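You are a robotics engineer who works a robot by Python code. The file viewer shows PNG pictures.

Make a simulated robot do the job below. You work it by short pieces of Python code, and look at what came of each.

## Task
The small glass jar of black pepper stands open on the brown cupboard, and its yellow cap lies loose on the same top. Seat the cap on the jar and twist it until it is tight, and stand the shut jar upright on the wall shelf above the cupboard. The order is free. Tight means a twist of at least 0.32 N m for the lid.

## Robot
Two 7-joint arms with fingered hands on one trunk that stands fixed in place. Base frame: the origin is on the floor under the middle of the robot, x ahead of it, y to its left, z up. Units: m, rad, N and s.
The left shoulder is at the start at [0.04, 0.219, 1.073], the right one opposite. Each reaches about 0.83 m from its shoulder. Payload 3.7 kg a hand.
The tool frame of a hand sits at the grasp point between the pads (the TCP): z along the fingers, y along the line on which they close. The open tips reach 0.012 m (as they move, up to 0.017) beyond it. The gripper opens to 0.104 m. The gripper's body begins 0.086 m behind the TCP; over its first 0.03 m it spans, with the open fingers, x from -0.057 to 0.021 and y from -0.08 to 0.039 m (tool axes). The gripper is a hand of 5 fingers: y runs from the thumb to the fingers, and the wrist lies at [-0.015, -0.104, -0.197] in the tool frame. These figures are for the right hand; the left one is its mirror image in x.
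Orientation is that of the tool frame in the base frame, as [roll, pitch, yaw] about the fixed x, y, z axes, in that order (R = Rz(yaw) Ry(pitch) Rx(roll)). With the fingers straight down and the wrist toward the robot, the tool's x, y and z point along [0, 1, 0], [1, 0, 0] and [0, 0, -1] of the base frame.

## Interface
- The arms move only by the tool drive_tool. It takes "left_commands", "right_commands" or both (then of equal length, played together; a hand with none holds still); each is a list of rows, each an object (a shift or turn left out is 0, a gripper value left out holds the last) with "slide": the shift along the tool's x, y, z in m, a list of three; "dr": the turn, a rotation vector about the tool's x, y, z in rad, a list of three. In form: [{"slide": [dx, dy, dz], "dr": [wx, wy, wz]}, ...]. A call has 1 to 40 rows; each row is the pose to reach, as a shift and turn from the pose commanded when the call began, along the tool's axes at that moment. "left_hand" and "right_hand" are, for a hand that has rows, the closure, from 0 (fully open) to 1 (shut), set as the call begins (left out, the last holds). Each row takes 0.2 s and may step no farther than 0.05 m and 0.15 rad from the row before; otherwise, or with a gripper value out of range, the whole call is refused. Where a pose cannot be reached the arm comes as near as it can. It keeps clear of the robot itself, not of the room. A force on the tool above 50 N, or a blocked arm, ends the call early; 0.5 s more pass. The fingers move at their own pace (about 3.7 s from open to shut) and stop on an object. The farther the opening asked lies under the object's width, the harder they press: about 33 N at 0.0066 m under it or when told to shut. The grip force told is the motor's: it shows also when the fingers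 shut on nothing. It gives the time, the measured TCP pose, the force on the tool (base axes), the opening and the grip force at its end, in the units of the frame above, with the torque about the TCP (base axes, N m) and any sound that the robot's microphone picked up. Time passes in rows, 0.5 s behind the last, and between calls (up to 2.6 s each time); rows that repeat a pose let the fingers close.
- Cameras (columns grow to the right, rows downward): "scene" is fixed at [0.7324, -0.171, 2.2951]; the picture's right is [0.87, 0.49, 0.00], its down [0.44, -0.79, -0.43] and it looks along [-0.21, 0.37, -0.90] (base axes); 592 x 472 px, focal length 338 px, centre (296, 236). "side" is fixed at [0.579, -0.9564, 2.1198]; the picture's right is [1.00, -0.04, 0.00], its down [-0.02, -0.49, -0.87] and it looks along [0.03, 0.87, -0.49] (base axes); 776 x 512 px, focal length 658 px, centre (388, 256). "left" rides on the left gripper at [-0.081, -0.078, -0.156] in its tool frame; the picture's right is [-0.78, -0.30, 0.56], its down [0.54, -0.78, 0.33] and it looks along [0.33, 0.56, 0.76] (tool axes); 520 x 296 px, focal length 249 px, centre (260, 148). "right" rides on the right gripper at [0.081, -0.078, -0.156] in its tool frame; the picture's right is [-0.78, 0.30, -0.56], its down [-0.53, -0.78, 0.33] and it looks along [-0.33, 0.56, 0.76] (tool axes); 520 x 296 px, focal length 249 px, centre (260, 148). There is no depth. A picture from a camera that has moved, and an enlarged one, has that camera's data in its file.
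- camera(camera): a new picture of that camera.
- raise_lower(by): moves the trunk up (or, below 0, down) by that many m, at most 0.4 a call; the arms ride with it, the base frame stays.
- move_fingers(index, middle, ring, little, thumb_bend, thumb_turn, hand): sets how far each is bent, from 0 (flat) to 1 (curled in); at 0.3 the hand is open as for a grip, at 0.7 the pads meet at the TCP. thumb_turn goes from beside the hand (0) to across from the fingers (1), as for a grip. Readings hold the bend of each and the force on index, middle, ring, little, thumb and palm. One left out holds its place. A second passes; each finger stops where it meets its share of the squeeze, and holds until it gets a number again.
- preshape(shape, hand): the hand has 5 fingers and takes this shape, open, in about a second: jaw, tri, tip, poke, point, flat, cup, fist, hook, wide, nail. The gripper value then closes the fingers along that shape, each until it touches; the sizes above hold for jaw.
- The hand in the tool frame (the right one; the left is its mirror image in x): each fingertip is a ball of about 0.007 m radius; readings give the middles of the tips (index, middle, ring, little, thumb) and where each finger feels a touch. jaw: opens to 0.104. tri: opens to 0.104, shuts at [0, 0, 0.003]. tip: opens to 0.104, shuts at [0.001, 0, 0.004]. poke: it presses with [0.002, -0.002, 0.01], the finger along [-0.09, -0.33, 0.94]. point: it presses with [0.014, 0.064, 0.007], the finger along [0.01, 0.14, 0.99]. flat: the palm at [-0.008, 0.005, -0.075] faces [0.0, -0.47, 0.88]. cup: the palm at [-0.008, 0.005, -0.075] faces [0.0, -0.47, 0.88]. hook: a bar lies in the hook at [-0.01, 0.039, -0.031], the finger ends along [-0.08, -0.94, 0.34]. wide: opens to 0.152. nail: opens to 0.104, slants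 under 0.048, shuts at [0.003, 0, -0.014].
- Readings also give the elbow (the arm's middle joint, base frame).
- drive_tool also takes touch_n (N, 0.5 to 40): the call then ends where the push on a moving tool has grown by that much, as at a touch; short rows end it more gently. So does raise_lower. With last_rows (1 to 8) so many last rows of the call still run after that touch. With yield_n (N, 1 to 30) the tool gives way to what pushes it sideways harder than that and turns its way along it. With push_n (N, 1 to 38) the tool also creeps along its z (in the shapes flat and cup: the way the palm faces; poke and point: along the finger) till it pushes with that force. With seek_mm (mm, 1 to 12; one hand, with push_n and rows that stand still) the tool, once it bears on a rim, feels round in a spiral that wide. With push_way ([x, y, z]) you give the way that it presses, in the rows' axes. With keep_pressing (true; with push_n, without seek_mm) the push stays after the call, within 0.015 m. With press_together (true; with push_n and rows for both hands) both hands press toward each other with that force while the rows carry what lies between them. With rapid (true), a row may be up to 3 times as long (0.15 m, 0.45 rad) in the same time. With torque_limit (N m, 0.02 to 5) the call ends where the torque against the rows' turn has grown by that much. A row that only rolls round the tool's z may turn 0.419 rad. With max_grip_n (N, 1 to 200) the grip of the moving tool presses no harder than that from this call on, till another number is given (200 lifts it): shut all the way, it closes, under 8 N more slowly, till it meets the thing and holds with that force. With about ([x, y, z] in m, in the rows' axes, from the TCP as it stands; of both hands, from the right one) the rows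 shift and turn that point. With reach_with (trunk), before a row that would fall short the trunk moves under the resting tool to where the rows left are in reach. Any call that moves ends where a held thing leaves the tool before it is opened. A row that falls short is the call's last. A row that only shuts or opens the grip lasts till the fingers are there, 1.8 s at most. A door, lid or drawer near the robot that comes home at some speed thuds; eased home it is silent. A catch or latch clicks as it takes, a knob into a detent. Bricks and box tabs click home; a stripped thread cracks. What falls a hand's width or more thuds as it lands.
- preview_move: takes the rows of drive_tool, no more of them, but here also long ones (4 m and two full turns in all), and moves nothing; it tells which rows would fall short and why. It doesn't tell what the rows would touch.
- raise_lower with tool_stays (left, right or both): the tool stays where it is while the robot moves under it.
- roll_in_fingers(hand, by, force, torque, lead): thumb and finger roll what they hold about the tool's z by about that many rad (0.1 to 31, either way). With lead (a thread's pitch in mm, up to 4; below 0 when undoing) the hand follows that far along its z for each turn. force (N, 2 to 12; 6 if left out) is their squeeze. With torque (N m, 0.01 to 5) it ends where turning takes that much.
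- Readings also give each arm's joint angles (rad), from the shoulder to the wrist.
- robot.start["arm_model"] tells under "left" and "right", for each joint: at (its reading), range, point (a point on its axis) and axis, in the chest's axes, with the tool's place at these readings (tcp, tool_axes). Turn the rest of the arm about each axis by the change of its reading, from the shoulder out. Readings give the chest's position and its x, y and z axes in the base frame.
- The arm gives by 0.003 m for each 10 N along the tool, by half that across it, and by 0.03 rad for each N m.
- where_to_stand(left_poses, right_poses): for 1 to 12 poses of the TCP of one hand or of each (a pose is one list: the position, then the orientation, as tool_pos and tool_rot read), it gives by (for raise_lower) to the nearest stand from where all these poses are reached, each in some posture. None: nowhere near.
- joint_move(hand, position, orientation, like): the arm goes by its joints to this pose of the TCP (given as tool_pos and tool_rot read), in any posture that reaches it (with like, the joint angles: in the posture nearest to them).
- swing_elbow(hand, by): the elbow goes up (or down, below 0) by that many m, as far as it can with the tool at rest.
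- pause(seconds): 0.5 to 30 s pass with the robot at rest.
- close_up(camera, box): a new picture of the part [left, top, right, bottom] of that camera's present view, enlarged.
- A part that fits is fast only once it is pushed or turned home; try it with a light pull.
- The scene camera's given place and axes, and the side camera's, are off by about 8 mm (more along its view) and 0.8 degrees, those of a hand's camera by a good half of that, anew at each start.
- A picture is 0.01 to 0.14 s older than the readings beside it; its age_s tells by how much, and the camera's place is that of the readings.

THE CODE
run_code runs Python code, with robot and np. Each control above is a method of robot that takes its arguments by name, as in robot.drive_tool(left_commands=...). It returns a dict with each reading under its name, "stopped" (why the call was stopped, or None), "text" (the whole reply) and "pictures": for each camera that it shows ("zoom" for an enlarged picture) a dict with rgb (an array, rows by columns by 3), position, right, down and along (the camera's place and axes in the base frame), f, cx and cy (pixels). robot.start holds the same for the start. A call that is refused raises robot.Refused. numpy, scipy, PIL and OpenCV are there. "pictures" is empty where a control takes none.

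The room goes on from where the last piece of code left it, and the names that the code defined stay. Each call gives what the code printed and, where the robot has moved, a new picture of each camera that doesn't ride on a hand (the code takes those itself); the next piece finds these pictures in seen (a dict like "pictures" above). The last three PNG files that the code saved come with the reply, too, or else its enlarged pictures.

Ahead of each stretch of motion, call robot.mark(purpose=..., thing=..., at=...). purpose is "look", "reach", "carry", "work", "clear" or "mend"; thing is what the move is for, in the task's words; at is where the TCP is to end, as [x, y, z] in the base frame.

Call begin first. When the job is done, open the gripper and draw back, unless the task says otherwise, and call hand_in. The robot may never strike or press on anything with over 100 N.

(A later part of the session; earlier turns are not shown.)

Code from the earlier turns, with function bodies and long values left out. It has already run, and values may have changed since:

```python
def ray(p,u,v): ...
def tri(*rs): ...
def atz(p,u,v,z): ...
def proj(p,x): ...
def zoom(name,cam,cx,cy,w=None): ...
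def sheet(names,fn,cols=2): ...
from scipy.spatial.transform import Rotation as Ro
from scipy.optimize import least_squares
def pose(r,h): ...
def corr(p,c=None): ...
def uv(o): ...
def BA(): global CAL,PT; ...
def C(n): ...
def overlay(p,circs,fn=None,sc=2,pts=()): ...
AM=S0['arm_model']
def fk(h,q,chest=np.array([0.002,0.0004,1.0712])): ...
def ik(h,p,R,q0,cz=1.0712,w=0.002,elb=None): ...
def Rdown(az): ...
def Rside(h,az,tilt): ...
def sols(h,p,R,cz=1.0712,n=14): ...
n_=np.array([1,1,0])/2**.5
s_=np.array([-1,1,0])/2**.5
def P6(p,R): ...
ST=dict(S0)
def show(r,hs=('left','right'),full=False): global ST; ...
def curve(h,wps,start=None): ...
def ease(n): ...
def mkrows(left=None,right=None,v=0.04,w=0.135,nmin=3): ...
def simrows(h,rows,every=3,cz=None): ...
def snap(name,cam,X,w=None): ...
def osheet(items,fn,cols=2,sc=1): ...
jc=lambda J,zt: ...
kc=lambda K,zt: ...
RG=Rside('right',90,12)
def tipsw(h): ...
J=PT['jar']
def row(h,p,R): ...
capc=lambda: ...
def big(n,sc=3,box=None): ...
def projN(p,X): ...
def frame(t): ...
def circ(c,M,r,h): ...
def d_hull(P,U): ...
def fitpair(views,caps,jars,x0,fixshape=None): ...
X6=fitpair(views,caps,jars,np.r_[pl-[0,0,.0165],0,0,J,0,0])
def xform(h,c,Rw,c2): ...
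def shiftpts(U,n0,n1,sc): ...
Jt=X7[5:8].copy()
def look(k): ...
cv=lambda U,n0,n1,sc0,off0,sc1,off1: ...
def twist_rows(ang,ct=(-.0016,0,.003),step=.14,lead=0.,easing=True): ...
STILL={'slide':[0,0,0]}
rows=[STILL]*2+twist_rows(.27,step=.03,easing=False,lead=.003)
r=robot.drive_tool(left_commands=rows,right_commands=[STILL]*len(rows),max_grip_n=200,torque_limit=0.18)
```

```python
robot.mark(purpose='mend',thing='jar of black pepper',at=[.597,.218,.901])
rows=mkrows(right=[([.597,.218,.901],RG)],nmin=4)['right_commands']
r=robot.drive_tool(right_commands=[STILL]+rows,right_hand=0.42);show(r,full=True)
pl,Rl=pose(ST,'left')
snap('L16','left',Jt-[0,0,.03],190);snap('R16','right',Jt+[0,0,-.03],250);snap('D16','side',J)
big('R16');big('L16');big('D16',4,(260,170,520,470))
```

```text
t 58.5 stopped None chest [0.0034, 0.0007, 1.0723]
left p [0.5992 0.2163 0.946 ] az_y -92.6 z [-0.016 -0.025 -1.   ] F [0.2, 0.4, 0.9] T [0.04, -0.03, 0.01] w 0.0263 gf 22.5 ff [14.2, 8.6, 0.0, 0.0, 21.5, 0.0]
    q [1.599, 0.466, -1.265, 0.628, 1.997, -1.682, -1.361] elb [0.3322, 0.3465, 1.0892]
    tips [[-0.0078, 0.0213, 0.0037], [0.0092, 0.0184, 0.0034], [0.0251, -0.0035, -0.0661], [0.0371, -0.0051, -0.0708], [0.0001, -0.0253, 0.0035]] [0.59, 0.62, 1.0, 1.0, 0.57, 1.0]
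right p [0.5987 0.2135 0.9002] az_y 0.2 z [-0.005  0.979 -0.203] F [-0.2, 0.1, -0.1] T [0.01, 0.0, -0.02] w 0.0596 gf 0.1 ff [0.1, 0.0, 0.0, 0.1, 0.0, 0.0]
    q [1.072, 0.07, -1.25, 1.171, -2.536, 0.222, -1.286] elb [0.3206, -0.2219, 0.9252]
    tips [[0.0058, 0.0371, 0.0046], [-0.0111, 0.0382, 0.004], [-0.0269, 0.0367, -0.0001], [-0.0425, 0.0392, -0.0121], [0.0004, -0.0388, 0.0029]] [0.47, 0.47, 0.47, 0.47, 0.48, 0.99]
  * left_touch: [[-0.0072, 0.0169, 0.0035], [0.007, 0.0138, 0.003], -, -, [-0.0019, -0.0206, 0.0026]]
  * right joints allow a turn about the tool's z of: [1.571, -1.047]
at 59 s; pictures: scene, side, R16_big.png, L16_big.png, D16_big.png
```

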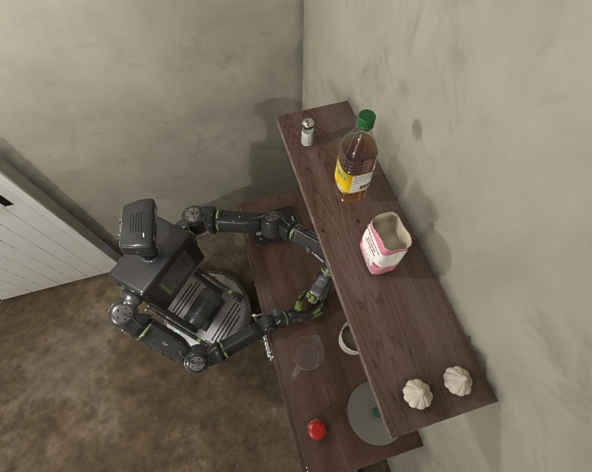

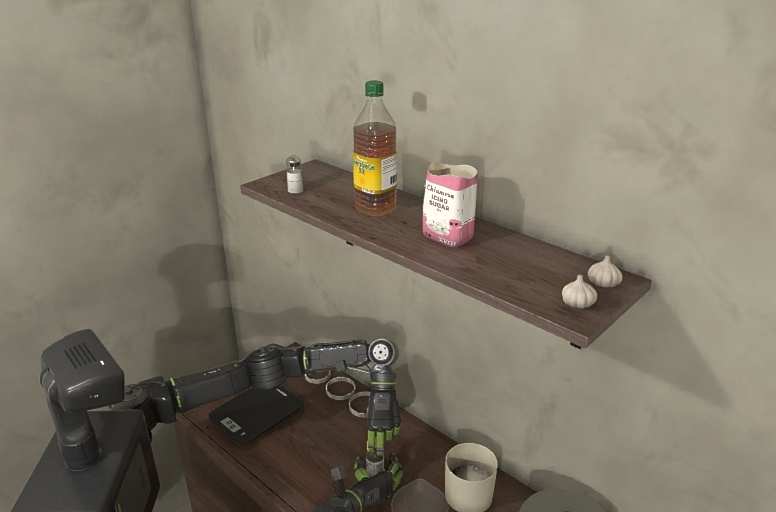

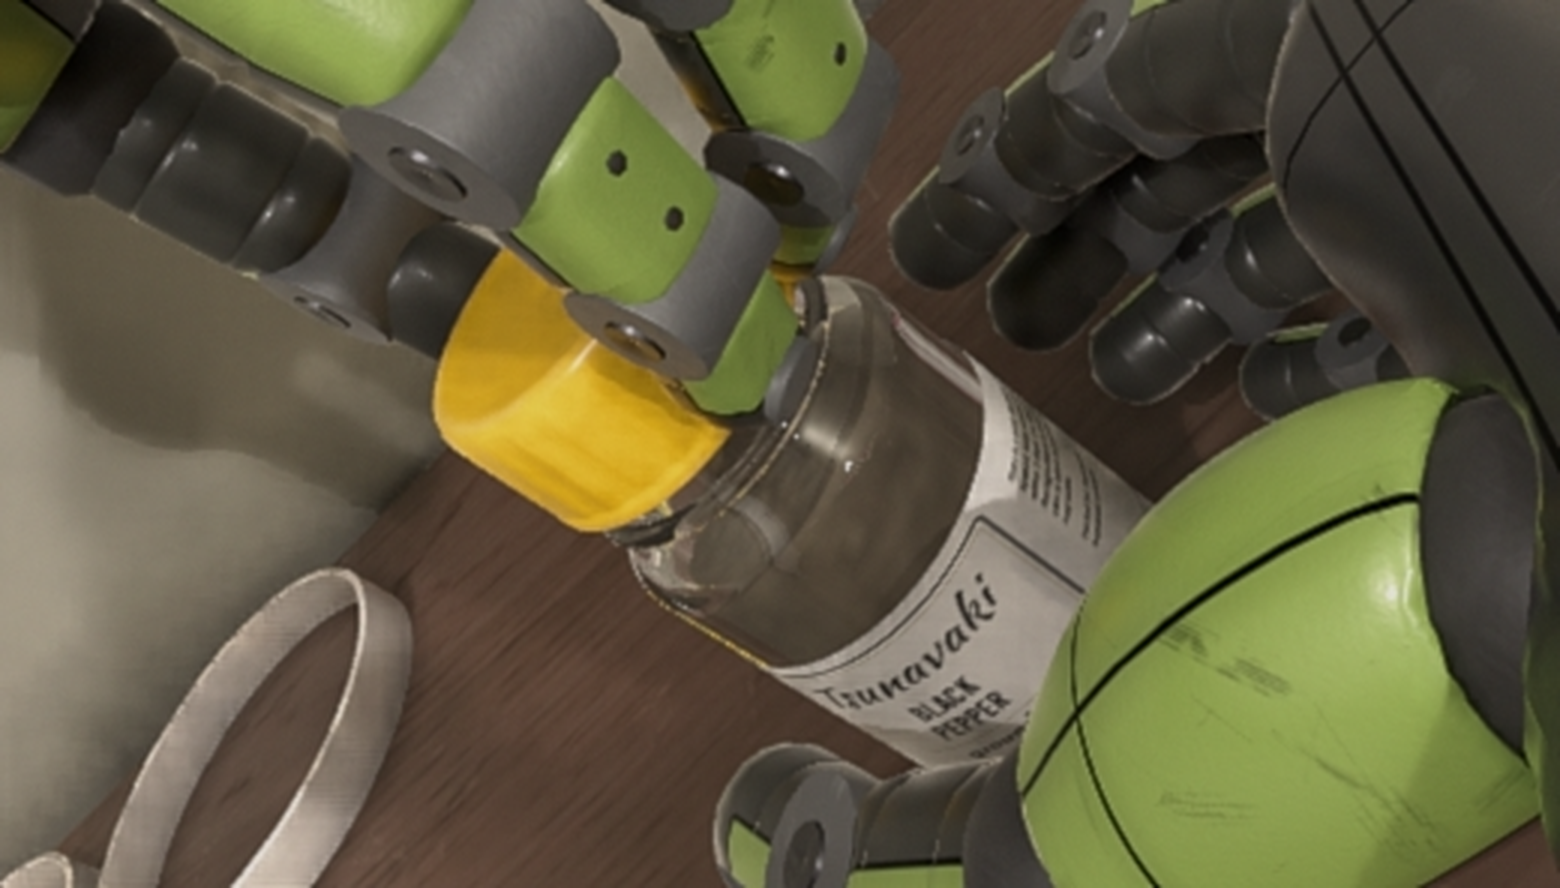

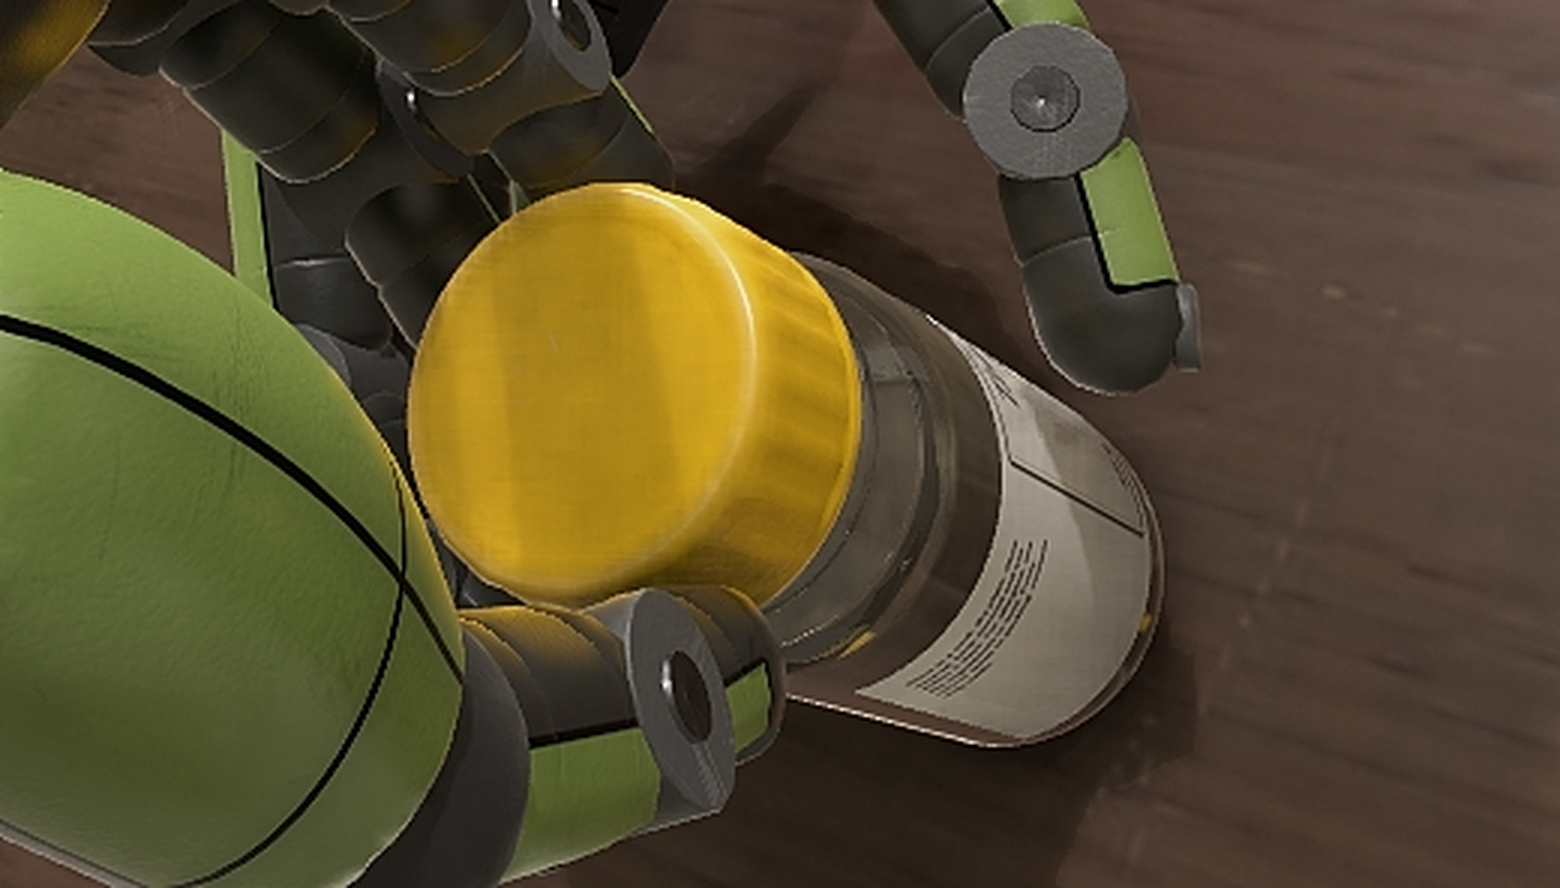

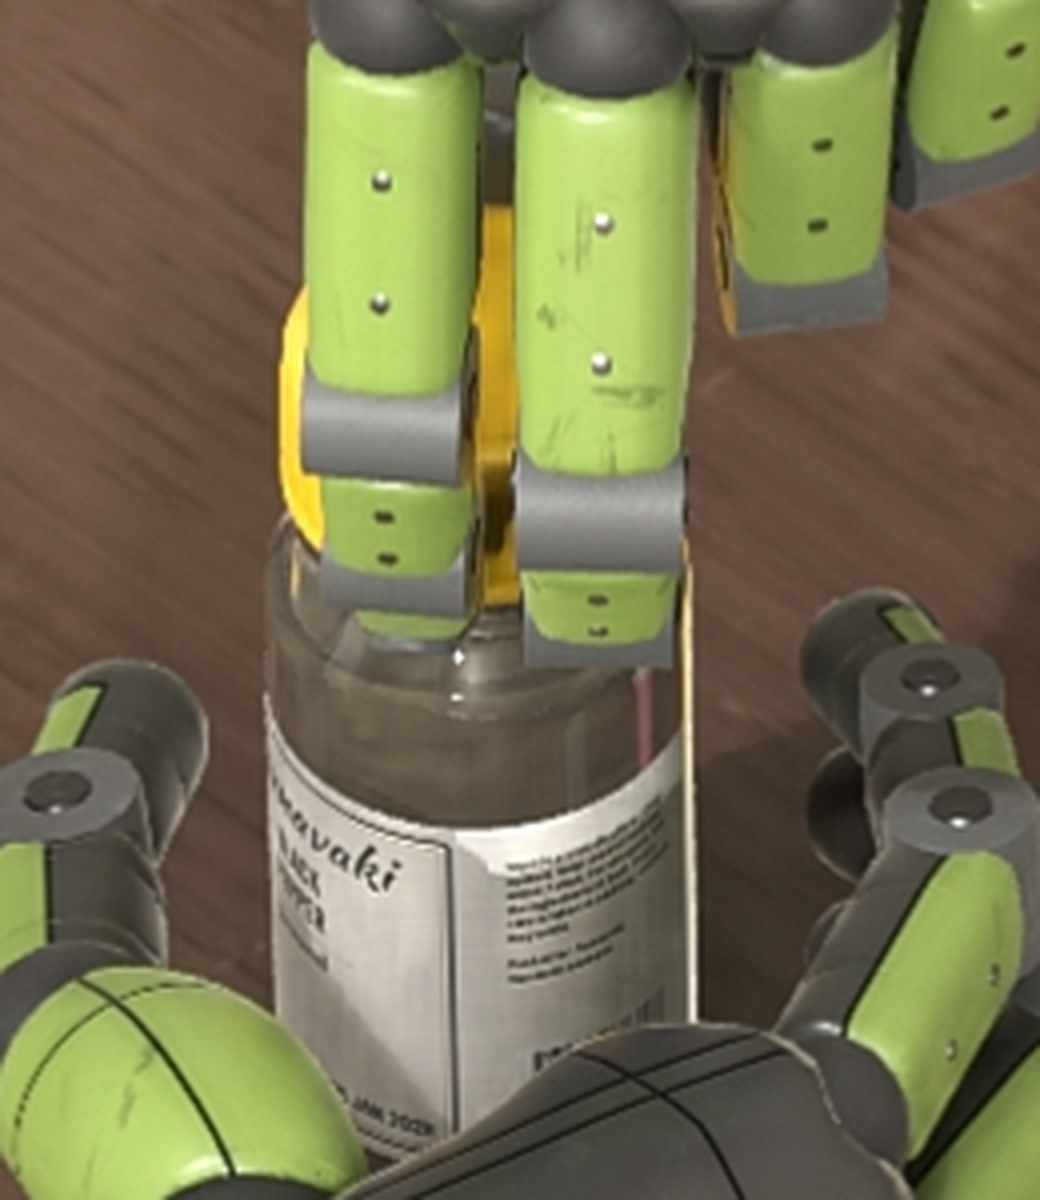

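```python
views={'R16':(3,(0,0),1.),'L16':(3,(0,0),1.),'D16':(4,(260,170),.7)}
caps16={'R16':[(490,265),(455,325),(434,390),(440,435),(480,470),(540,505),(590,531),(640,515),(690,478),(725,437)],
'L16':[(620,183),(690,198),(770,243),(830,300),(860,380),(855,460),(825,540),(780,595),(530,602),(460,555),(415,470),(408,400),(430,310),(480,240),(550,195)],
'D16':[(285,320),(279,420),(285,500),(315,545),(500,204),(500,605)]}
jars16={'R16':{'body':[(900,305),(1000,380),(1140,495),(680,612),(770,673),(900,757)],'label':[(982,400),(975,480),(930,570),(860,640),(800,667)]},
'L16':{'body':[(880,287),(1000,362),(1100,432),(800,700),(950,739)],'label':[(965,355),(1000,450),(995,530),(955,620),(880,680)],'base':[(1160,520),(1163,600),(1130,678),(1070,735),(1010,748)]},
'D16':{'body':[(266,620),(270,800),(276,1000),(694,620),(697,800),(699,1000)],'label':[(270,725),(330,785),(410,820),(500,828),(590,803),(665,748)]}}
X16=fitpair(views,caps16,jars16,np.r_[Jt-[0,0,.014],0,0,Jt,0,0],X6[10:17]);print(X16[5:8]-X16[:3])
print('base',X16[5:8]-.099*frame(X16[8:10])[:,2])
```

```text
cost 14.066860208959278 85
cap bottom [0.5962 0.218  0.9349] tilt deg [-0.2794  1.2325] [1.1144 0.9765]
jar top [0.5962 0.2182 0.9492] tilt deg [-0.4115  0.5637] [0.2056 0.2962]
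shape [ 0.0194  0.0184  0.0169  0.0142  0.0217 -0.0423 -0.095 ] cam [ 0.0021 -0.0003 -0.0011 -0.0021  0.      0.0007  0.      0.0003  0.0002]
[0.     0.0002 0.0143]
base [0.5969 0.2172 0.8502]
at 59 s; pictures: none, as the robot has not moved
```

```python
robot.mark(purpose='mend',thing='jar of black pepper',at=[.597,.218,.900])
lr=twist_rows(-np.radians(60),ct=(-.0016,-.001,.003))
rr=mkrows(right=[([.5968,.2178,.900],RG)],nmin=len(lr))['right_commands']
r=robot.drive_tool(left_commands=lr,right_commands=rr,right_hand=.5);show(r)
r=robot.drive_tool(right_commands=[STILL]*5,left_commands=[STILL]*5,right_hand=1,left_hand=1);show(r,full=True)
look(17)
```

```text
t 61.3 stopped None chest [0.002, 0.0021, 1.0707]
left p [0.5996 0.2205 0.9459] az_y -32.7 z [ 0.013 -0.026 -1.   ] F [0.0, 0.2, 1.8] T [0.01, 0.04, -0.03] w 0.0254 gf 23.6 ff [13.9, 8.7, 0.0, 0.1, 21.6, 0.0]
    q [1.635, 0.834, -1.436, 1.443, 1.573, -1.084, 0.047] elb [0.2669, 0.4428, 1.0881]
right p [0.5969 0.2177 0.9001] az_y 0.2 z [-0.003  0.978 -0.207] F [0.4, -0.1, -0.1] T [0.0, 0.0, -0.01] w 0.0521 gf 0.1 ff [0.0, 0.0, 0.0, 0.0, 0.0, 0.0]
    q [1.065, 0.061, -1.234, 1.176, -2.559, 0.236, -1.292] elb [0.3202, -0.2173, 0.9256]
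  * left_touch: [[-0.0074, 0.0171, 0.0039], [0.0069, 0.0154, 0.0041], -, -, [-0.0007, -0.0197, 0.0037]]
  * left joints allow a turn about the tool's z of: [1.222, -2.618]
  * right joints allow a turn about the tool's z of: [1.571, -1.047]
t 63.2 stopped None chest [0.0021, 0.0021, 1.0707]
left p [0.5999 0.2186 0.9464] az_y -32.7 z [ 0.014 -0.024 -1.   ] F [1.5, -0.5, 0.9] T [0.07, 0.03, 0.04] w 0.0256 gf 22.7 ff [14.6, 10.0, 0.0, 0.0, 21.6, 0.0]
    q [1.635, 0.831, -1.436, 1.438, 1.573, -1.086, 0.047] elb [0.2679, 0.4409, 1.0869]
    tips [[-0.0086, 0.0221, 0.0045], [0.0095, 0.0182, 0.0043], [0.0251, -0.0035, -0.0661], [0.0371, -0.0051, -0.0708], [-0.0001, -0.0254, 0.0036]] [0.58, 0.61, 1.0, 1.0, 0.57, 1.0]
right p [0.5971 0.218  0.9001] az_y 0.2 z [-0.001  0.978 -0.208] F [-1.3, 0.1, 0.2] T [0.0, -0.12, -0.05] w 0.0303 gf 33.1 ff [15.6, 9.6, 4.8, 0.0, 30.7, 0.0]
    q [1.063, 0.059, -1.232, 1.175, -2.562, 0.236, -1.293] elb [0.3202, -0.2173, 0.9256]
    tips [[0.0049, 0.0234, 0.0038], [-0.0104, 0.0252, 0.0046], [-0.0275, 0.0247, -0.0004], [-0.0419, 0.0204, -0.0119], [-0.0003, -0.0251, 0.0028]] [0.58, 0.57, 0.57, 0.61, 0.56, 1.0]
  * left_mean force: [-0.01, 0.26, 1.06]
  * left_touch: [[-0.0083, 0.0172, 0.0033], [0.0059, 0.0157, 0.0045], -, -, [-0.0027, -0.02, 0.0038]]
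  * right_mean force: [-0.26, 0.12, 0.01]
  * right_touch: [[0.0057, 0.0198, 0.0029], [-0.0112, 0.0201, 0.003], [-0.0269, 0.0198, 0.0014], -, [0.0014, -0.021, 0.0014]]
  * left joints allow a turn about the tool's z of: [1.222, -2.618]
  * right joints allow a turn about the tool's z of: [1.571, -1.047]
at 63 s; pictures: scene, side, look17.png
```

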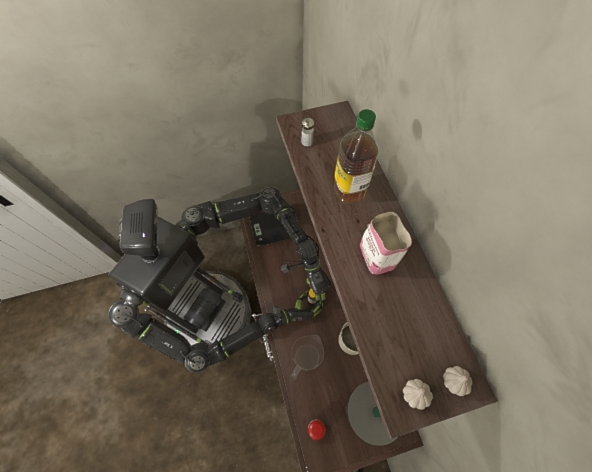

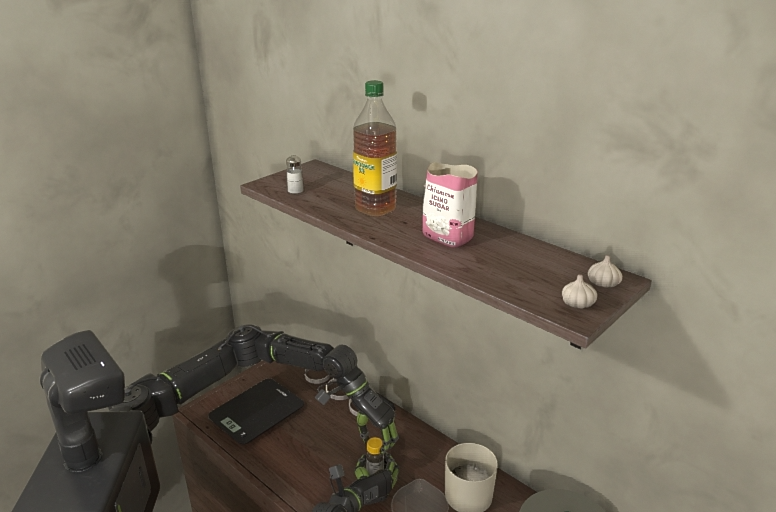

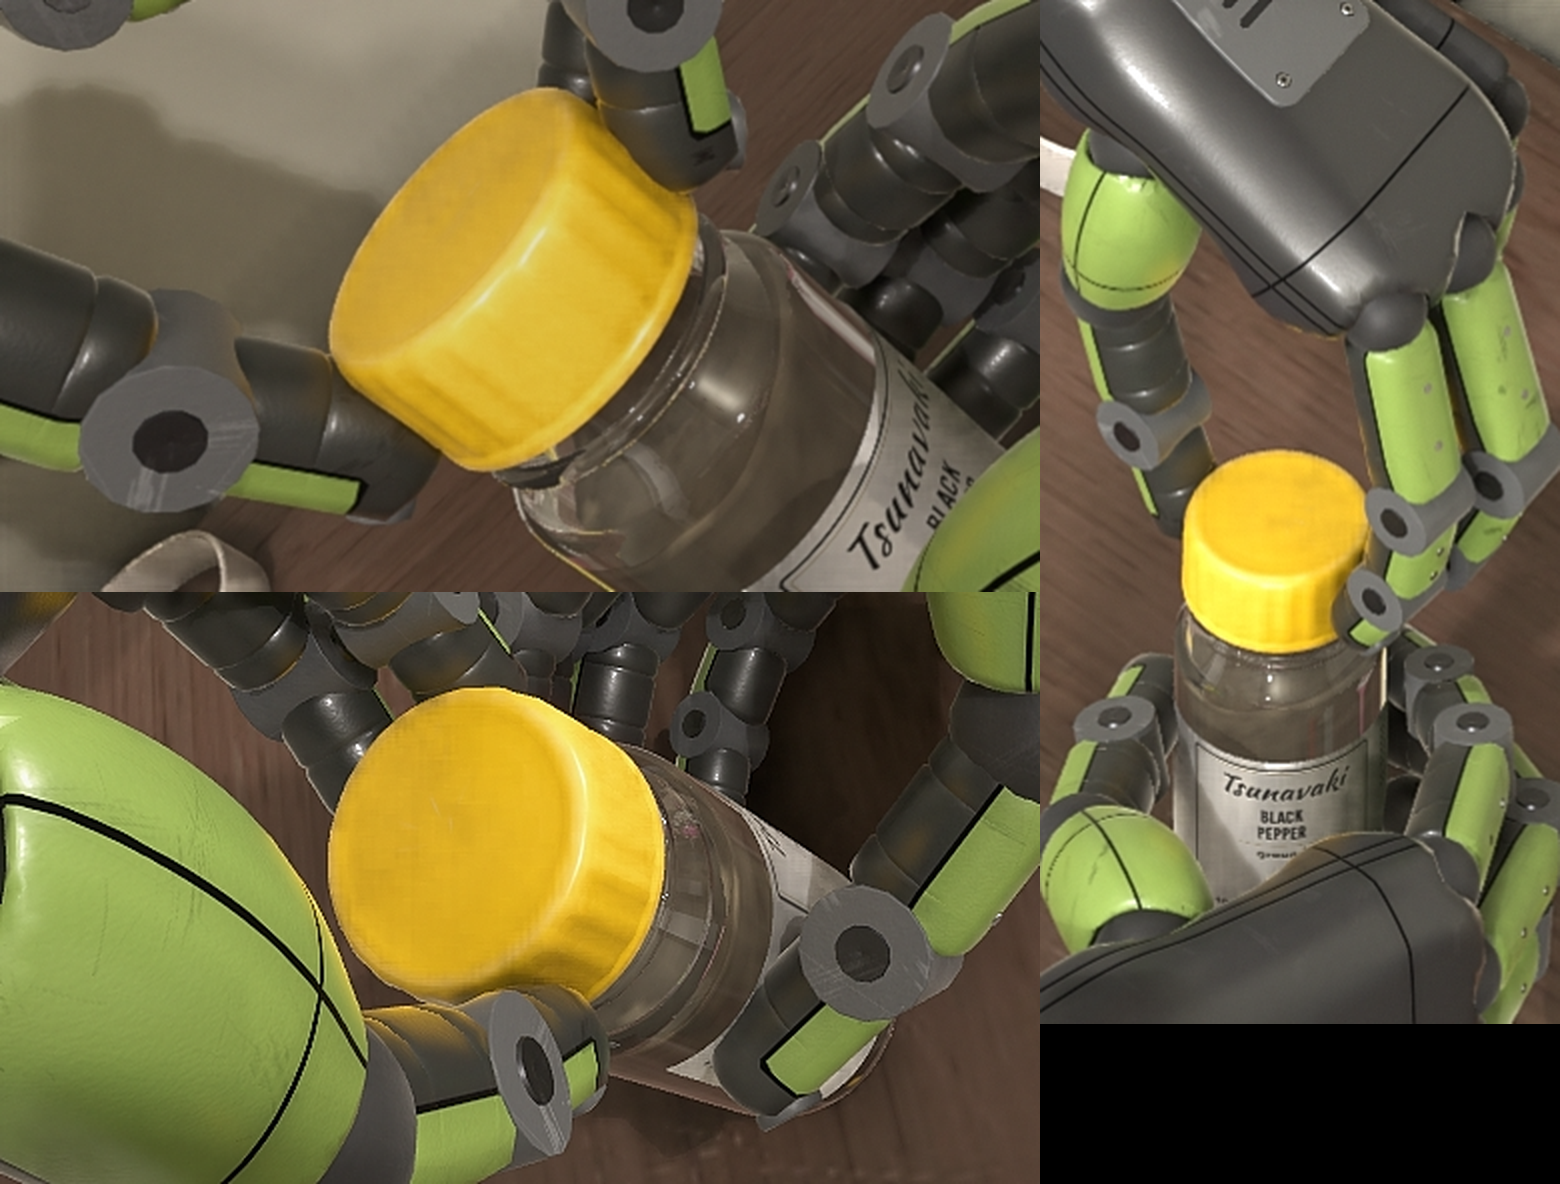

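```python
robot.mark(purpose='work',thing='yellow cap',at=[.599,.218,.946])
r=robot.drive_tool(left_commands=twist_rows(.72,ct=(-.0022,-.0015,.003),step=.04,easing=False,lead=.002),torque_limit=0.47,max_grip_n=32);show(r,full=True)
look(18)
```

```text
t 65.8 stopped stopped in row 9 (left hand): the torque grew by the amount asked; the commanded pose is now the measured one chest [0.0022, 0.0021, 1.0707]
left p [0.6015 0.2197 0.9466] az_y -48.5 z [ 0.015 -0.032 -0.999] F [2.8, -1.7, 0.6] T [0.01, 0.03, 0.45] w 0.0242 gf 31.9 ff [21.0, 14.7, 0.0, 0.0, 29.8, 0.1]
    q [1.583, 0.792, -1.351, 1.293, 1.759, -1.159, -0.372] elb [0.2777, 0.433, 1.0799]
    tips [[-0.0104, 0.0224, 0.0041], [0.01, 0.0177, 0.003], [0.0251, -0.0035, -0.0661], [0.0371, -0.0051, -0.0708], [-0.0034, -0.0227, 0.0033]] [0.57, 0.63, 1.0, 1.0, 0.57, 0.99]
right p [0.5992 0.219  0.9013] az_y -1.4 z [ 0.026  0.977 -0.214] F [-2.8, 1.3, -0.9] T [-0.09, -0.12, -0.46] w 0.028 gf 32.6 ff [15.7, 8.2, 5.0, 0.1, 34.5, 0.0]
    q [1.025, 0.042, -1.173, 1.189, -2.634, 0.276, -1.292] elb [0.3124, -0.2116, 0.9104]
    tips [[0.0062, 0.0226, 0.0048], [-0.0116, 0.0233, 0.0037], [-0.0278, 0.0239, -0.0002], [-0.0419, 0.0204, -0.0119], [0.0001, -0.0253, 0.0027]] [0.59, 0.58, 0.57, 0.61, 0.56, 1.0]
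  * left_touch: [[-0.0097, 0.0189, 0.0036], [0.0057, 0.0143, 0.0041], -, -, [-0.0036, -0.019, 0.0024]]
  * right_touch: [[0.0061, 0.0194, 0.0024], [-0.0117, 0.0189, 0.0025], [-0.0284, 0.0204, 0.0016], -, [0.0001, -0.022, 0.0003]]
  * left joints allow a turn about the tool's z of: [0.873, -2.967]
  * stopped in row 9 (left hand): the torque grew by the amount asked; the commanded pose is now the measured one
at 66 s; pictures: scene, side, look18.png
```

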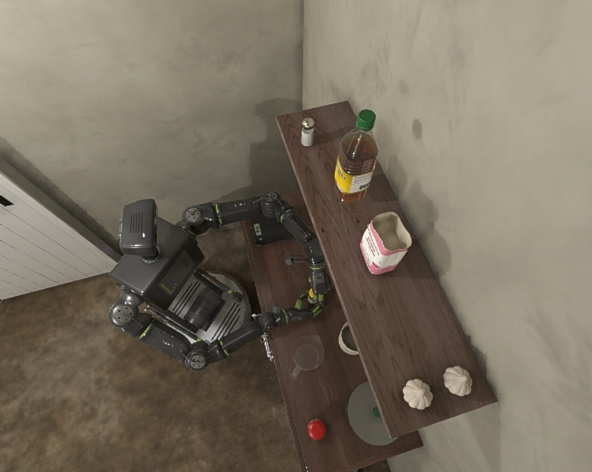

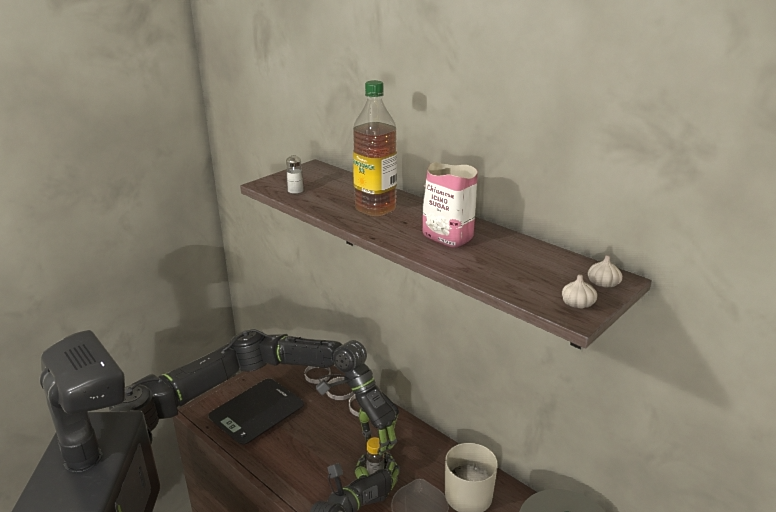

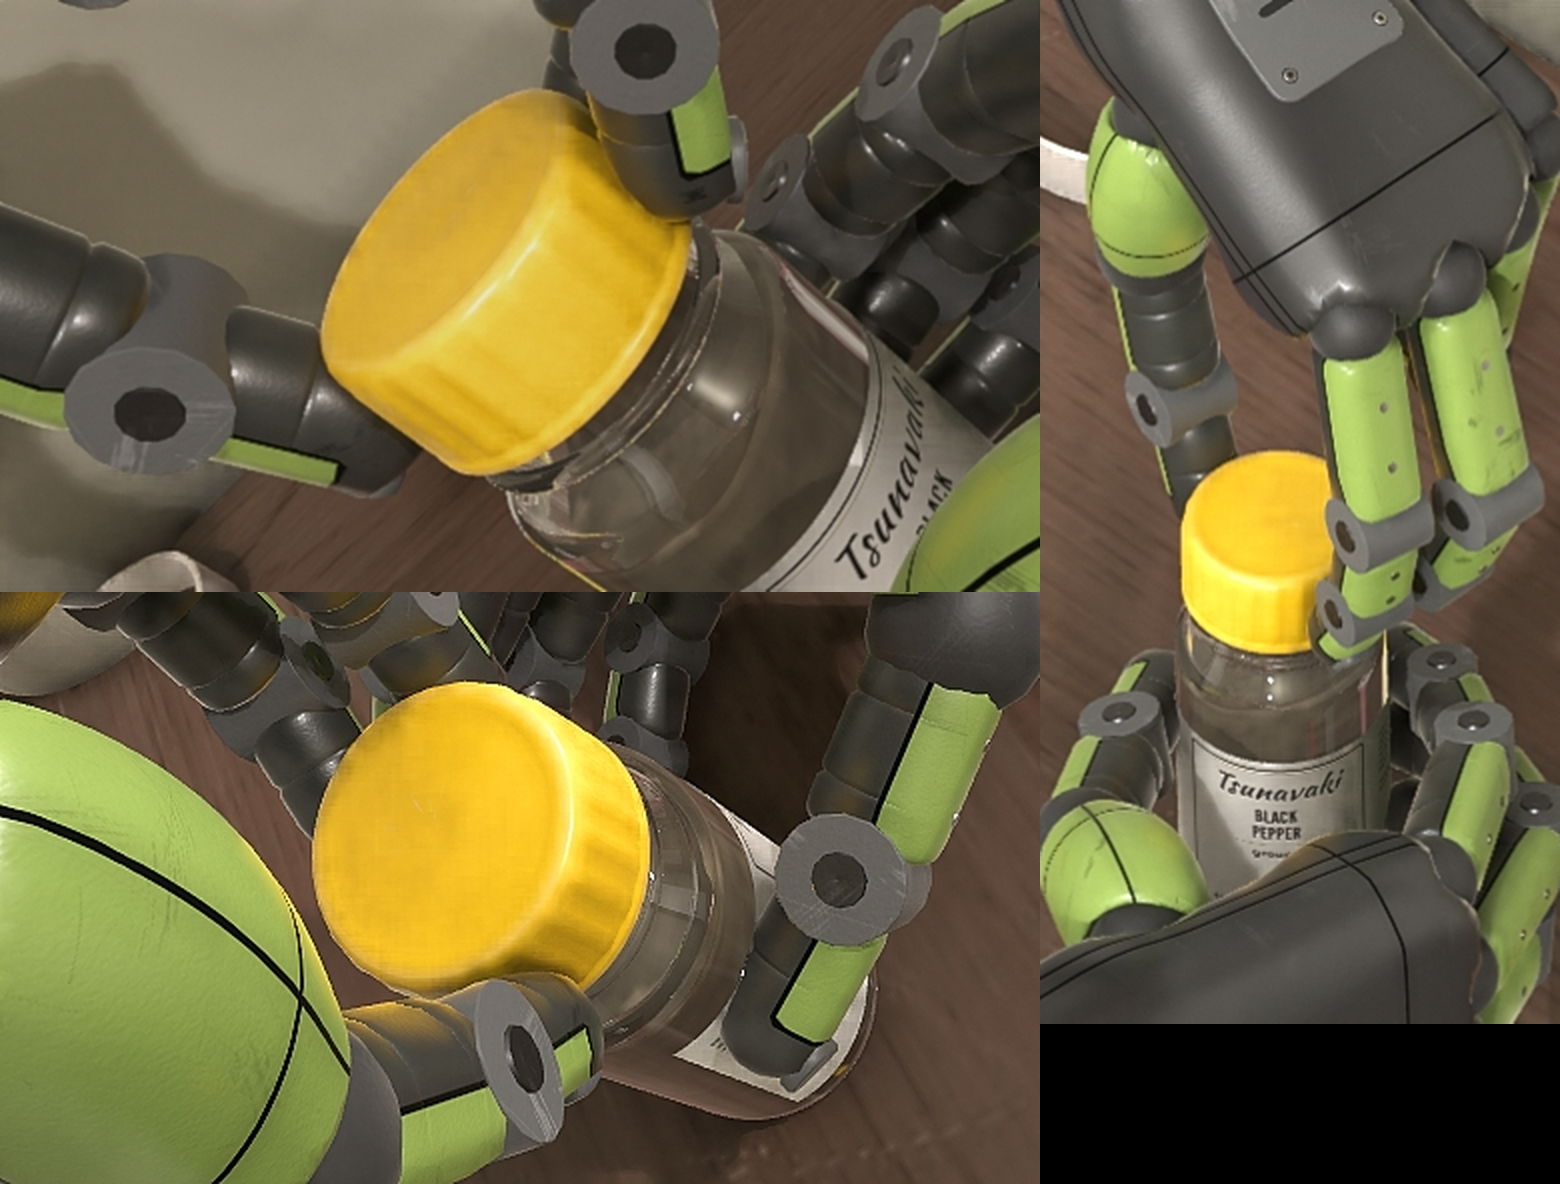

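```python
def W(n,s,z): return n_*n+s_*s+[0,0,z]
def scan(h,p,R,cz):
    out=[]
    for q3 in (.6,0,-.5,-1.,-1.5,-2.):
        best=None
        for q5 in(-1.5,0,1.5):
            rg=np.array(AM[h]['range']);ch=np.array([0.002,0.0004,cz])
            def f(q):
                P,M,_,_=fk(h,q,ch);return np.r_[P-p,0.3*Ro.from_matrix(M@R.T).as_rotvec(),.05*(q[2]-q3)]
            lo=rg[:,0].copy();hi=rg[:,1].copy();hi[5]=0
            s=least_squares(f,[1.5,.5,q3,1.4,q5,-1,1.5],bounds=(lo,hi),max_nfev=25)
            if s.cost<2e-6:best=s.x;break
        if best is not None: print('   ',best.round(2),fk(h,best,ch)[2][3].round(2))
for az in (-45,-30,-10):
    print('grasp',az);scan('left',np.array([.597,.218,.906]),Rside('left',az,12),1.071)
for nm,p,az in [('front1',W(.48,-.1,1.6),15),('gap1',W(.62,-.075,1.565),15),('gap1',W(.62,-.075,1.565),35),('front2',W(.48,-.27,1.6),0),('gap2',W(.61,-.285,1.565),30)]:
    print(nm,p,az);scan('left',p,Rside('left',az,12),1.228)
```

```text
grasp -45
    [ 0.45 -0.4   0.59  1.95  0.42 -1.08  0.54] [0.18 0.11 0.81]
    [ 0.24  0.28 -0.    1.95  0.34 -0.77  1.44] [0.13 0.31 0.78]
    [ 0.4   0.8  -0.5   1.95  0.02 -0.66  2.32] [0.14 0.44 0.87]
    [ 0.73  1.02 -1.    1.95 -0.19 -0.69  2.84] [0.17 0.48 0.95]
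grasp -30
    [ 0.23  0.03 -0.    2.01 -0.16 -0.84  1.6 ] [0.13 0.23 0.77]
    [ 0.38  0.61 -0.5   2.01 -0.29 -0.99  2.4 ] [0.16 0.39 0.83]
    [ 0.72  0.88 -1.    2.01 -0.28 -1.11  2.84] [0.19 0.45 0.92]
grasp -10
    [ 0.25 -0.31 -0.    1.94 -0.84 -0.83  1.84] [0.13 0.12 0.78]
    [ 0.4   0.3  -0.5   1.94 -0.68 -1.31  2.39] [0.18 0.3  0.8 ]
    [ 0.73  0.63 -1.    1.94 -0.44 -1.57  2.8 ] [0.23 0.39 0.88]
front1 [0.4101 0.2687 1.6   ] 15
    [ 1.89 -0.31 -0.    1.57 -1.29 -1.92  1.18] [0.32 0.12 1.34]
    [ 2.95  0.47 -2.    1.57  1.23 -1.98  2.72] [0.1  0.35 1.51]
gap1 [0.4914 0.3854 1.565 ] 15
    [ 1.73  0.04  0.    1.55 -0.9  -1.82  1.33] [0.35 0.23 1.3 ]
    [ 2.42  0.77 -1.5   1.55  0.62 -1.98  2.41] [0.2  0.43 1.41]
    [ 2.75  0.73 -2.    1.55  0.94 -1.79  2.61] [0.14 0.42 1.46]
gap1 [0.4914 0.3854 1.565 ] 35
    [ 1.74 -0.08 -0.    1.33 -1.33 -1.73  1.52] [0.35 0.19 1.3 ]
front2 [0.5303 0.1485 1.6   ] 0
    [ 1.88 -0.4  -0.01  1.21 -1.01 -1.82  1.57] [0.31 0.09 1.34]
    [ 2.46  0.24 -1.5   1.21  0.8  -1.92  2.54] [0.24 0.27 1.47]
    [ 2.75  0.19 -2.    1.21  1.26 -1.66  2.7 ] [0.17 0.26 1.52]
gap2 [0.6329 0.2298 1.565 ] 30
at 66 s; pictures: none, as the robot has not moved
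```

```python
for az,tl in ((-45,10),(-30,10),(-60,10)):
    print('grasp',az,tl);scan('left',np.array([.597,.218,.906]),Rside('left',az,tl),1.228)
def simw(h,q,start,wps,cz,n=24,every=3):
    c=curve(h,wps,start);p0,R0=start
    for i,s in enumerate(np.linspace(0,1,n+1)[1:]):
        sl,dr=c(s);p=p0+R0@sl;q,e,pts=ik(h,p,R0@Ro.from_rotvec(dr).as_matrix(),q,cz)
        if i%every==every-1:print(i,p.round(3),q.round(2),round(e,4),'elb',pts[3].round(2),'wr',pts[5].round(2))
    return q
pl,Rl=pose(ST,'left');LG=Rside('left',-40,10);pg=np.array([.597,.218,.906])
q=simw('left',np.array(ST['left_joint angles']),(pl+[0,0,.155],Rl),[(pg-LG[:,2]*.07+[0,0,.08],Rside('left',-40,30)),(pg-LG[:,2]*.05+[0,0,.01],LG),(pg,LG)],1.228)
for az in (-10,15):
  print(az)
  simw('left',q,(pg,LG),[([.56,.2,1.0],Rside('left',-38,10)),(W(.48,-.2,1.3),Rside('left',-25,10)),(W(.485,-.14,1.58),Rside('left',az-10,10)),(W(.62,-.08,1.58),Rside('left',az,10))],1.228)
```

```text
grasp -45 10
    [ 0.25 -0.31  0.6   1.56  0.93 -0.71  0.1 ] [0.13 0.13 0.94]
    [ 0.1   0.19 -0.    1.56  0.73 -0.26  0.92] [0.09 0.28 0.92]
    [ 0.2   0.59 -0.5   1.56 -0.77 -0.27  2.88] [0.11 0.39 0.97]
grasp -30 10
    [ 0.06  0.02 -0.    1.61 -0.46 -0.28  1.95] [0.08 0.23 0.91]
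    [ 0.18  0.45 -0.5   1.61 -0.86 -0.61  2.86] [0.11 0.35 0.95]
grasp -60 10
    [ 0.32 -0.14  0.6   1.41  1.08 -0.97  0.03] [0.16 0.19 0.93]
    [ 0.18  0.31 -0.    1.41  1.5  -0.47  0.24] [0.12 0.32 0.94]
    [ 0.28  0.65 -0.5   1.41  2.45 -0.11 -0.29] [0.13 0.4  0.99]
2 [0.578 0.237 1.099] [ 1.59  0.96 -1.41  1.62  1.43 -1.03  0.37] 0.0 elb [0.24 0.47 1.24] wr [0.48 0.31 1.29]
5 [0.563 0.249 1.09 ] [ 1.55  1.06 -1.42  1.82  1.15 -1.06  0.97] 0.0 elb [0.21 0.49 1.23] wr [0.44 0.3  1.27]
8 [0.553 0.256 1.076] [ 1.47  1.12 -1.4   1.96  0.94 -1.08  1.43] 0.0 elb [0.19 0.5  1.22] wr [0.41 0.29 1.24]
11 [0.547 0.26  1.058] [ 1.35  1.17 -1.39  2.05  0.72 -1.06  1.83] 0.0 elb [0.18 0.5  1.2 ] wr [0.38 0.29 1.21]
14 [0.545 0.262 1.035] [ 1.2   1.21 -1.38  2.1   0.46 -0.99  2.21] 0.0 elb [0.16 0.51 1.19] wr [0.36 0.29 1.16]
17 [0.544 0.262 1.008] [ 1.    1.21 -1.36  2.1   0.11 -0.91  2.61] 0.0 elb [0.15 0.51 1.16] wr [0.35 0.3  1.1 ]
20 [0.55  0.258 0.956] [ 0.32  1.01 -0.82  1.92 -0.52 -0.69  2.98] 0.0001 elb [0.11 0.48 1.06] wr [0.33 0.3  1.  ]
23 [0.597 0.218 0.906] [ 0.22  0.59 -0.56  1.59 -0.83 -0.43  2.96] 0.0 elb [0.12 0.39 0.97] wr [0.38 0.26 0.93]
-10
2 [0.559 0.2   1.003] [ 0.26  0.76 -0.64  2.   -0.49 -0.79  2.73] 0.0 elb [0.12 0.43 1.  ] wr [0.34 0.24 1.02]
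5 [0.528 0.199 1.104] [ 0.39  0.82 -0.61  2.3  -0.25 -1.15  2.56] 0.0 elb [0.14 0.44 1.03] wr [0.31 0.22 1.12]
8 [0.5   0.198 1.207] [ 0.68  0.74 -0.56  2.48 -0.04 -1.6   2.38] 0.0 elb [0.21 0.43 1.05] wr [0.28 0.2  1.23]
11 [0.479 0.198 1.311] [ 1.11  0.62 -0.55  2.47  0.17 -1.99  2.28] 0.0 elb [0.28 0.4  1.13] wr [0.26 0.19 1.33]
14 [0.46  0.206 1.441] [ 1.85  0.8  -0.88  2.23  0.72 -1.99  2.54] 0.0 elb [0.26 0.44 1.31] wr [0.24 0.19 1.46]
17 [0.445 0.227 1.555] [ 2.14  0.71 -0.89  1.88  0.8  -1.99  2.33] 0.0 elb [0.24 0.42 1.37] wr [0.22 0.2  1.57]
20 [0.448 0.267 1.58 ] [ 2.19  0.75 -0.9   1.78  0.78 -1.96  2.23] 0.0 elb [0.23 0.42 1.38] wr [0.23 0.23 1.6 ]
23 [0.495 0.382 1.58 ] [ 2.13  0.89 -0.94  1.61  0.67 -1.75  2.08] 0.0 elb [0.21 0.46 1.35] wr [0.28 0.31 1.6 ]
15
2 [0.559 0.2   1.003] [ 0.26  0.76 -0.64  2.   -0.49 -0.79  2.73] 0.0 elb [0.12 0.43 1.  ] wr [0.34 0.24 1.02]
5 [0.528 0.199 1.104] [ 0.39  0.84 -0.61  2.3  -0.24 -1.13  2.56] 0.0 elb [0.14 0.45 1.03] wr [0.31 0.22 1.12]
8 [0.5   0.198 1.207] [ 0.68  0.78 -0.56  2.48 -0.   -1.55  2.4 ] 0.0 elb [0.2  0.43 1.06] wr [0.28 0.21 1.23]
11 [0.479 0.198 1.311] [ 1.15  0.66 -0.6   2.47  0.2  -1.99  2.34] 0.0 elb [0.28 0.4  1.14] wr [0.26 0.18 1.33]
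14 [0.46  0.206 1.441] [ 2.22  0.8  -1.34  2.19  0.84 -1.99  2.82] 0.0 elb [0.23 0.43 1.37] wr [0.24 0.15 1.46]
17 [0.445 0.227 1.555] [ 2.63  0.62 -1.61  1.79  1.02 -1.99  2.74] 0.0 elb [0.17 0.39 1.46] wr [0.25 0.13 1.57]
20 [0.448 0.267 1.58 ] [ 2.73  0.59 -1.77  1.65  1.02 -1.99  2.7 ] 0.0 elb [0.15 0.38 1.48] wr [0.27 0.14 1.6 ]
23 [0.495 0.382 1.58 ] [ 2.69  0.72 -1.9   1.51  0.85 -1.82  2.58] 0.0 elb [0.16 0.41 1.45] wr [0.33 0.23 1.6 ]
at 66 s; pictures: none, as the robot has not moved
```

```python
robot.mark(purpose='clear',thing='jar of black pepper',at=[.60,.219,1.10])
r=robot.drive_tool(left_commands=[STILL],right_commands=[STILL],left_hand=.38,right_hand=.3);show(r)
print(r['trunk travel left (down, up)'])
if r['left_grip_width']>.05 and r['right_grip_width']>.055:
    r=robot.raise_lower(by=min(.155,r['trunk travel left (down, up)'][1]-.003));show(r)
snap('D19','side',J-[0,0,.03]);snap('S19','scene',J);snap('L19','left',Jt-[0,0,.03],120);snap('R19','right',Jt-[0,0,.03],150)
Jn=np.array([.5975,.2175,.949]);jc2=lambda Jn:[([Jn[0],Jn[1],.953],.018),([Jn[0],Jn[1],.907],.0217),([Jn[0],Jn[1],.854],.0217)]
osheet([(n,jc2(Jn),()) for n in('D19','S19','L19','R19')],'c19.png')
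```

```text
t 67.3 stopped None chest [0.0022, 0.0021, 1.0707]
left p [0.5996 0.22   0.9462] az_y -49.3 z [ 0.014 -0.031 -0.999] F [-0.5, -0.5, 0.1] T [0.0, 0.01, -0.04] w 0.065 gf 0.1 ff [0.1, 0.0, 0.1, 0.1, 0.0, 0.1]
    q [1.583, 0.791, -1.347, 1.293, 1.766, -1.162, -0.387] elb [0.2777, 0.433, 1.0799]
right p [0.596  0.2183 0.9004] az_y -0.5 z [ 0.011  0.978 -0.209] F [-0.3, -0.2, 0.4] T [0.04, 0.01, 0.04] w 0.0703 gf 0.1 ff [0.0, 0.1, 0.0, 0.0, 0.1, 0.0]
    q [1.045, 0.052, -1.203, 1.183, -2.595, 0.257, -1.292] elb [0.3179, -0.2162, 0.9185]
  * left_mean force: [0.58, -0.27, 0.25]
  * right_mean force: [-0.77, 0.46, -0.51]
  * left joints allow a turn about the tool's z of: [0.873, -2.967]
  * right joints allow a turn about the tool's z of: [1.571, -1.047]
[-0.308, 0.163]
t 69.7 stopped None chest [0.0031, 0.0014, 1.2255]
left p [0.6007 0.2199 1.1002] az_y -49.3 z [ 0.012 -0.03  -0.999] F [-0.1, 0.0, 0.5] T [0.01, 0.01, 0.01] w 0.065 gf 0.1 ff [0.0, 0.1, 0.1, 0.1, 0.0, 0.0]
    q [1.583, 0.796, -1.349, 1.302, 1.765, -1.161, -0.384] elb [0.2761, 0.4318, 1.2348]
right p [0.598  0.2179 1.0563] az_y -0.6 z [ 0.012  0.977 -0.212] F [-0.8, 0.6, 0.1] T [0.02, -0.01, 0.03] w 0.0703 gf 0.1 ff [0.1, 0.0, 0.1, 0.1, 0.1, 0.0]
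    q [1.038, 0.052, -1.196, 1.19, -2.602, 0.264, -1.293] elb [0.3194, -0.2176, 1.0675]
at 70 s; pictures: scene, side, c19.png
```

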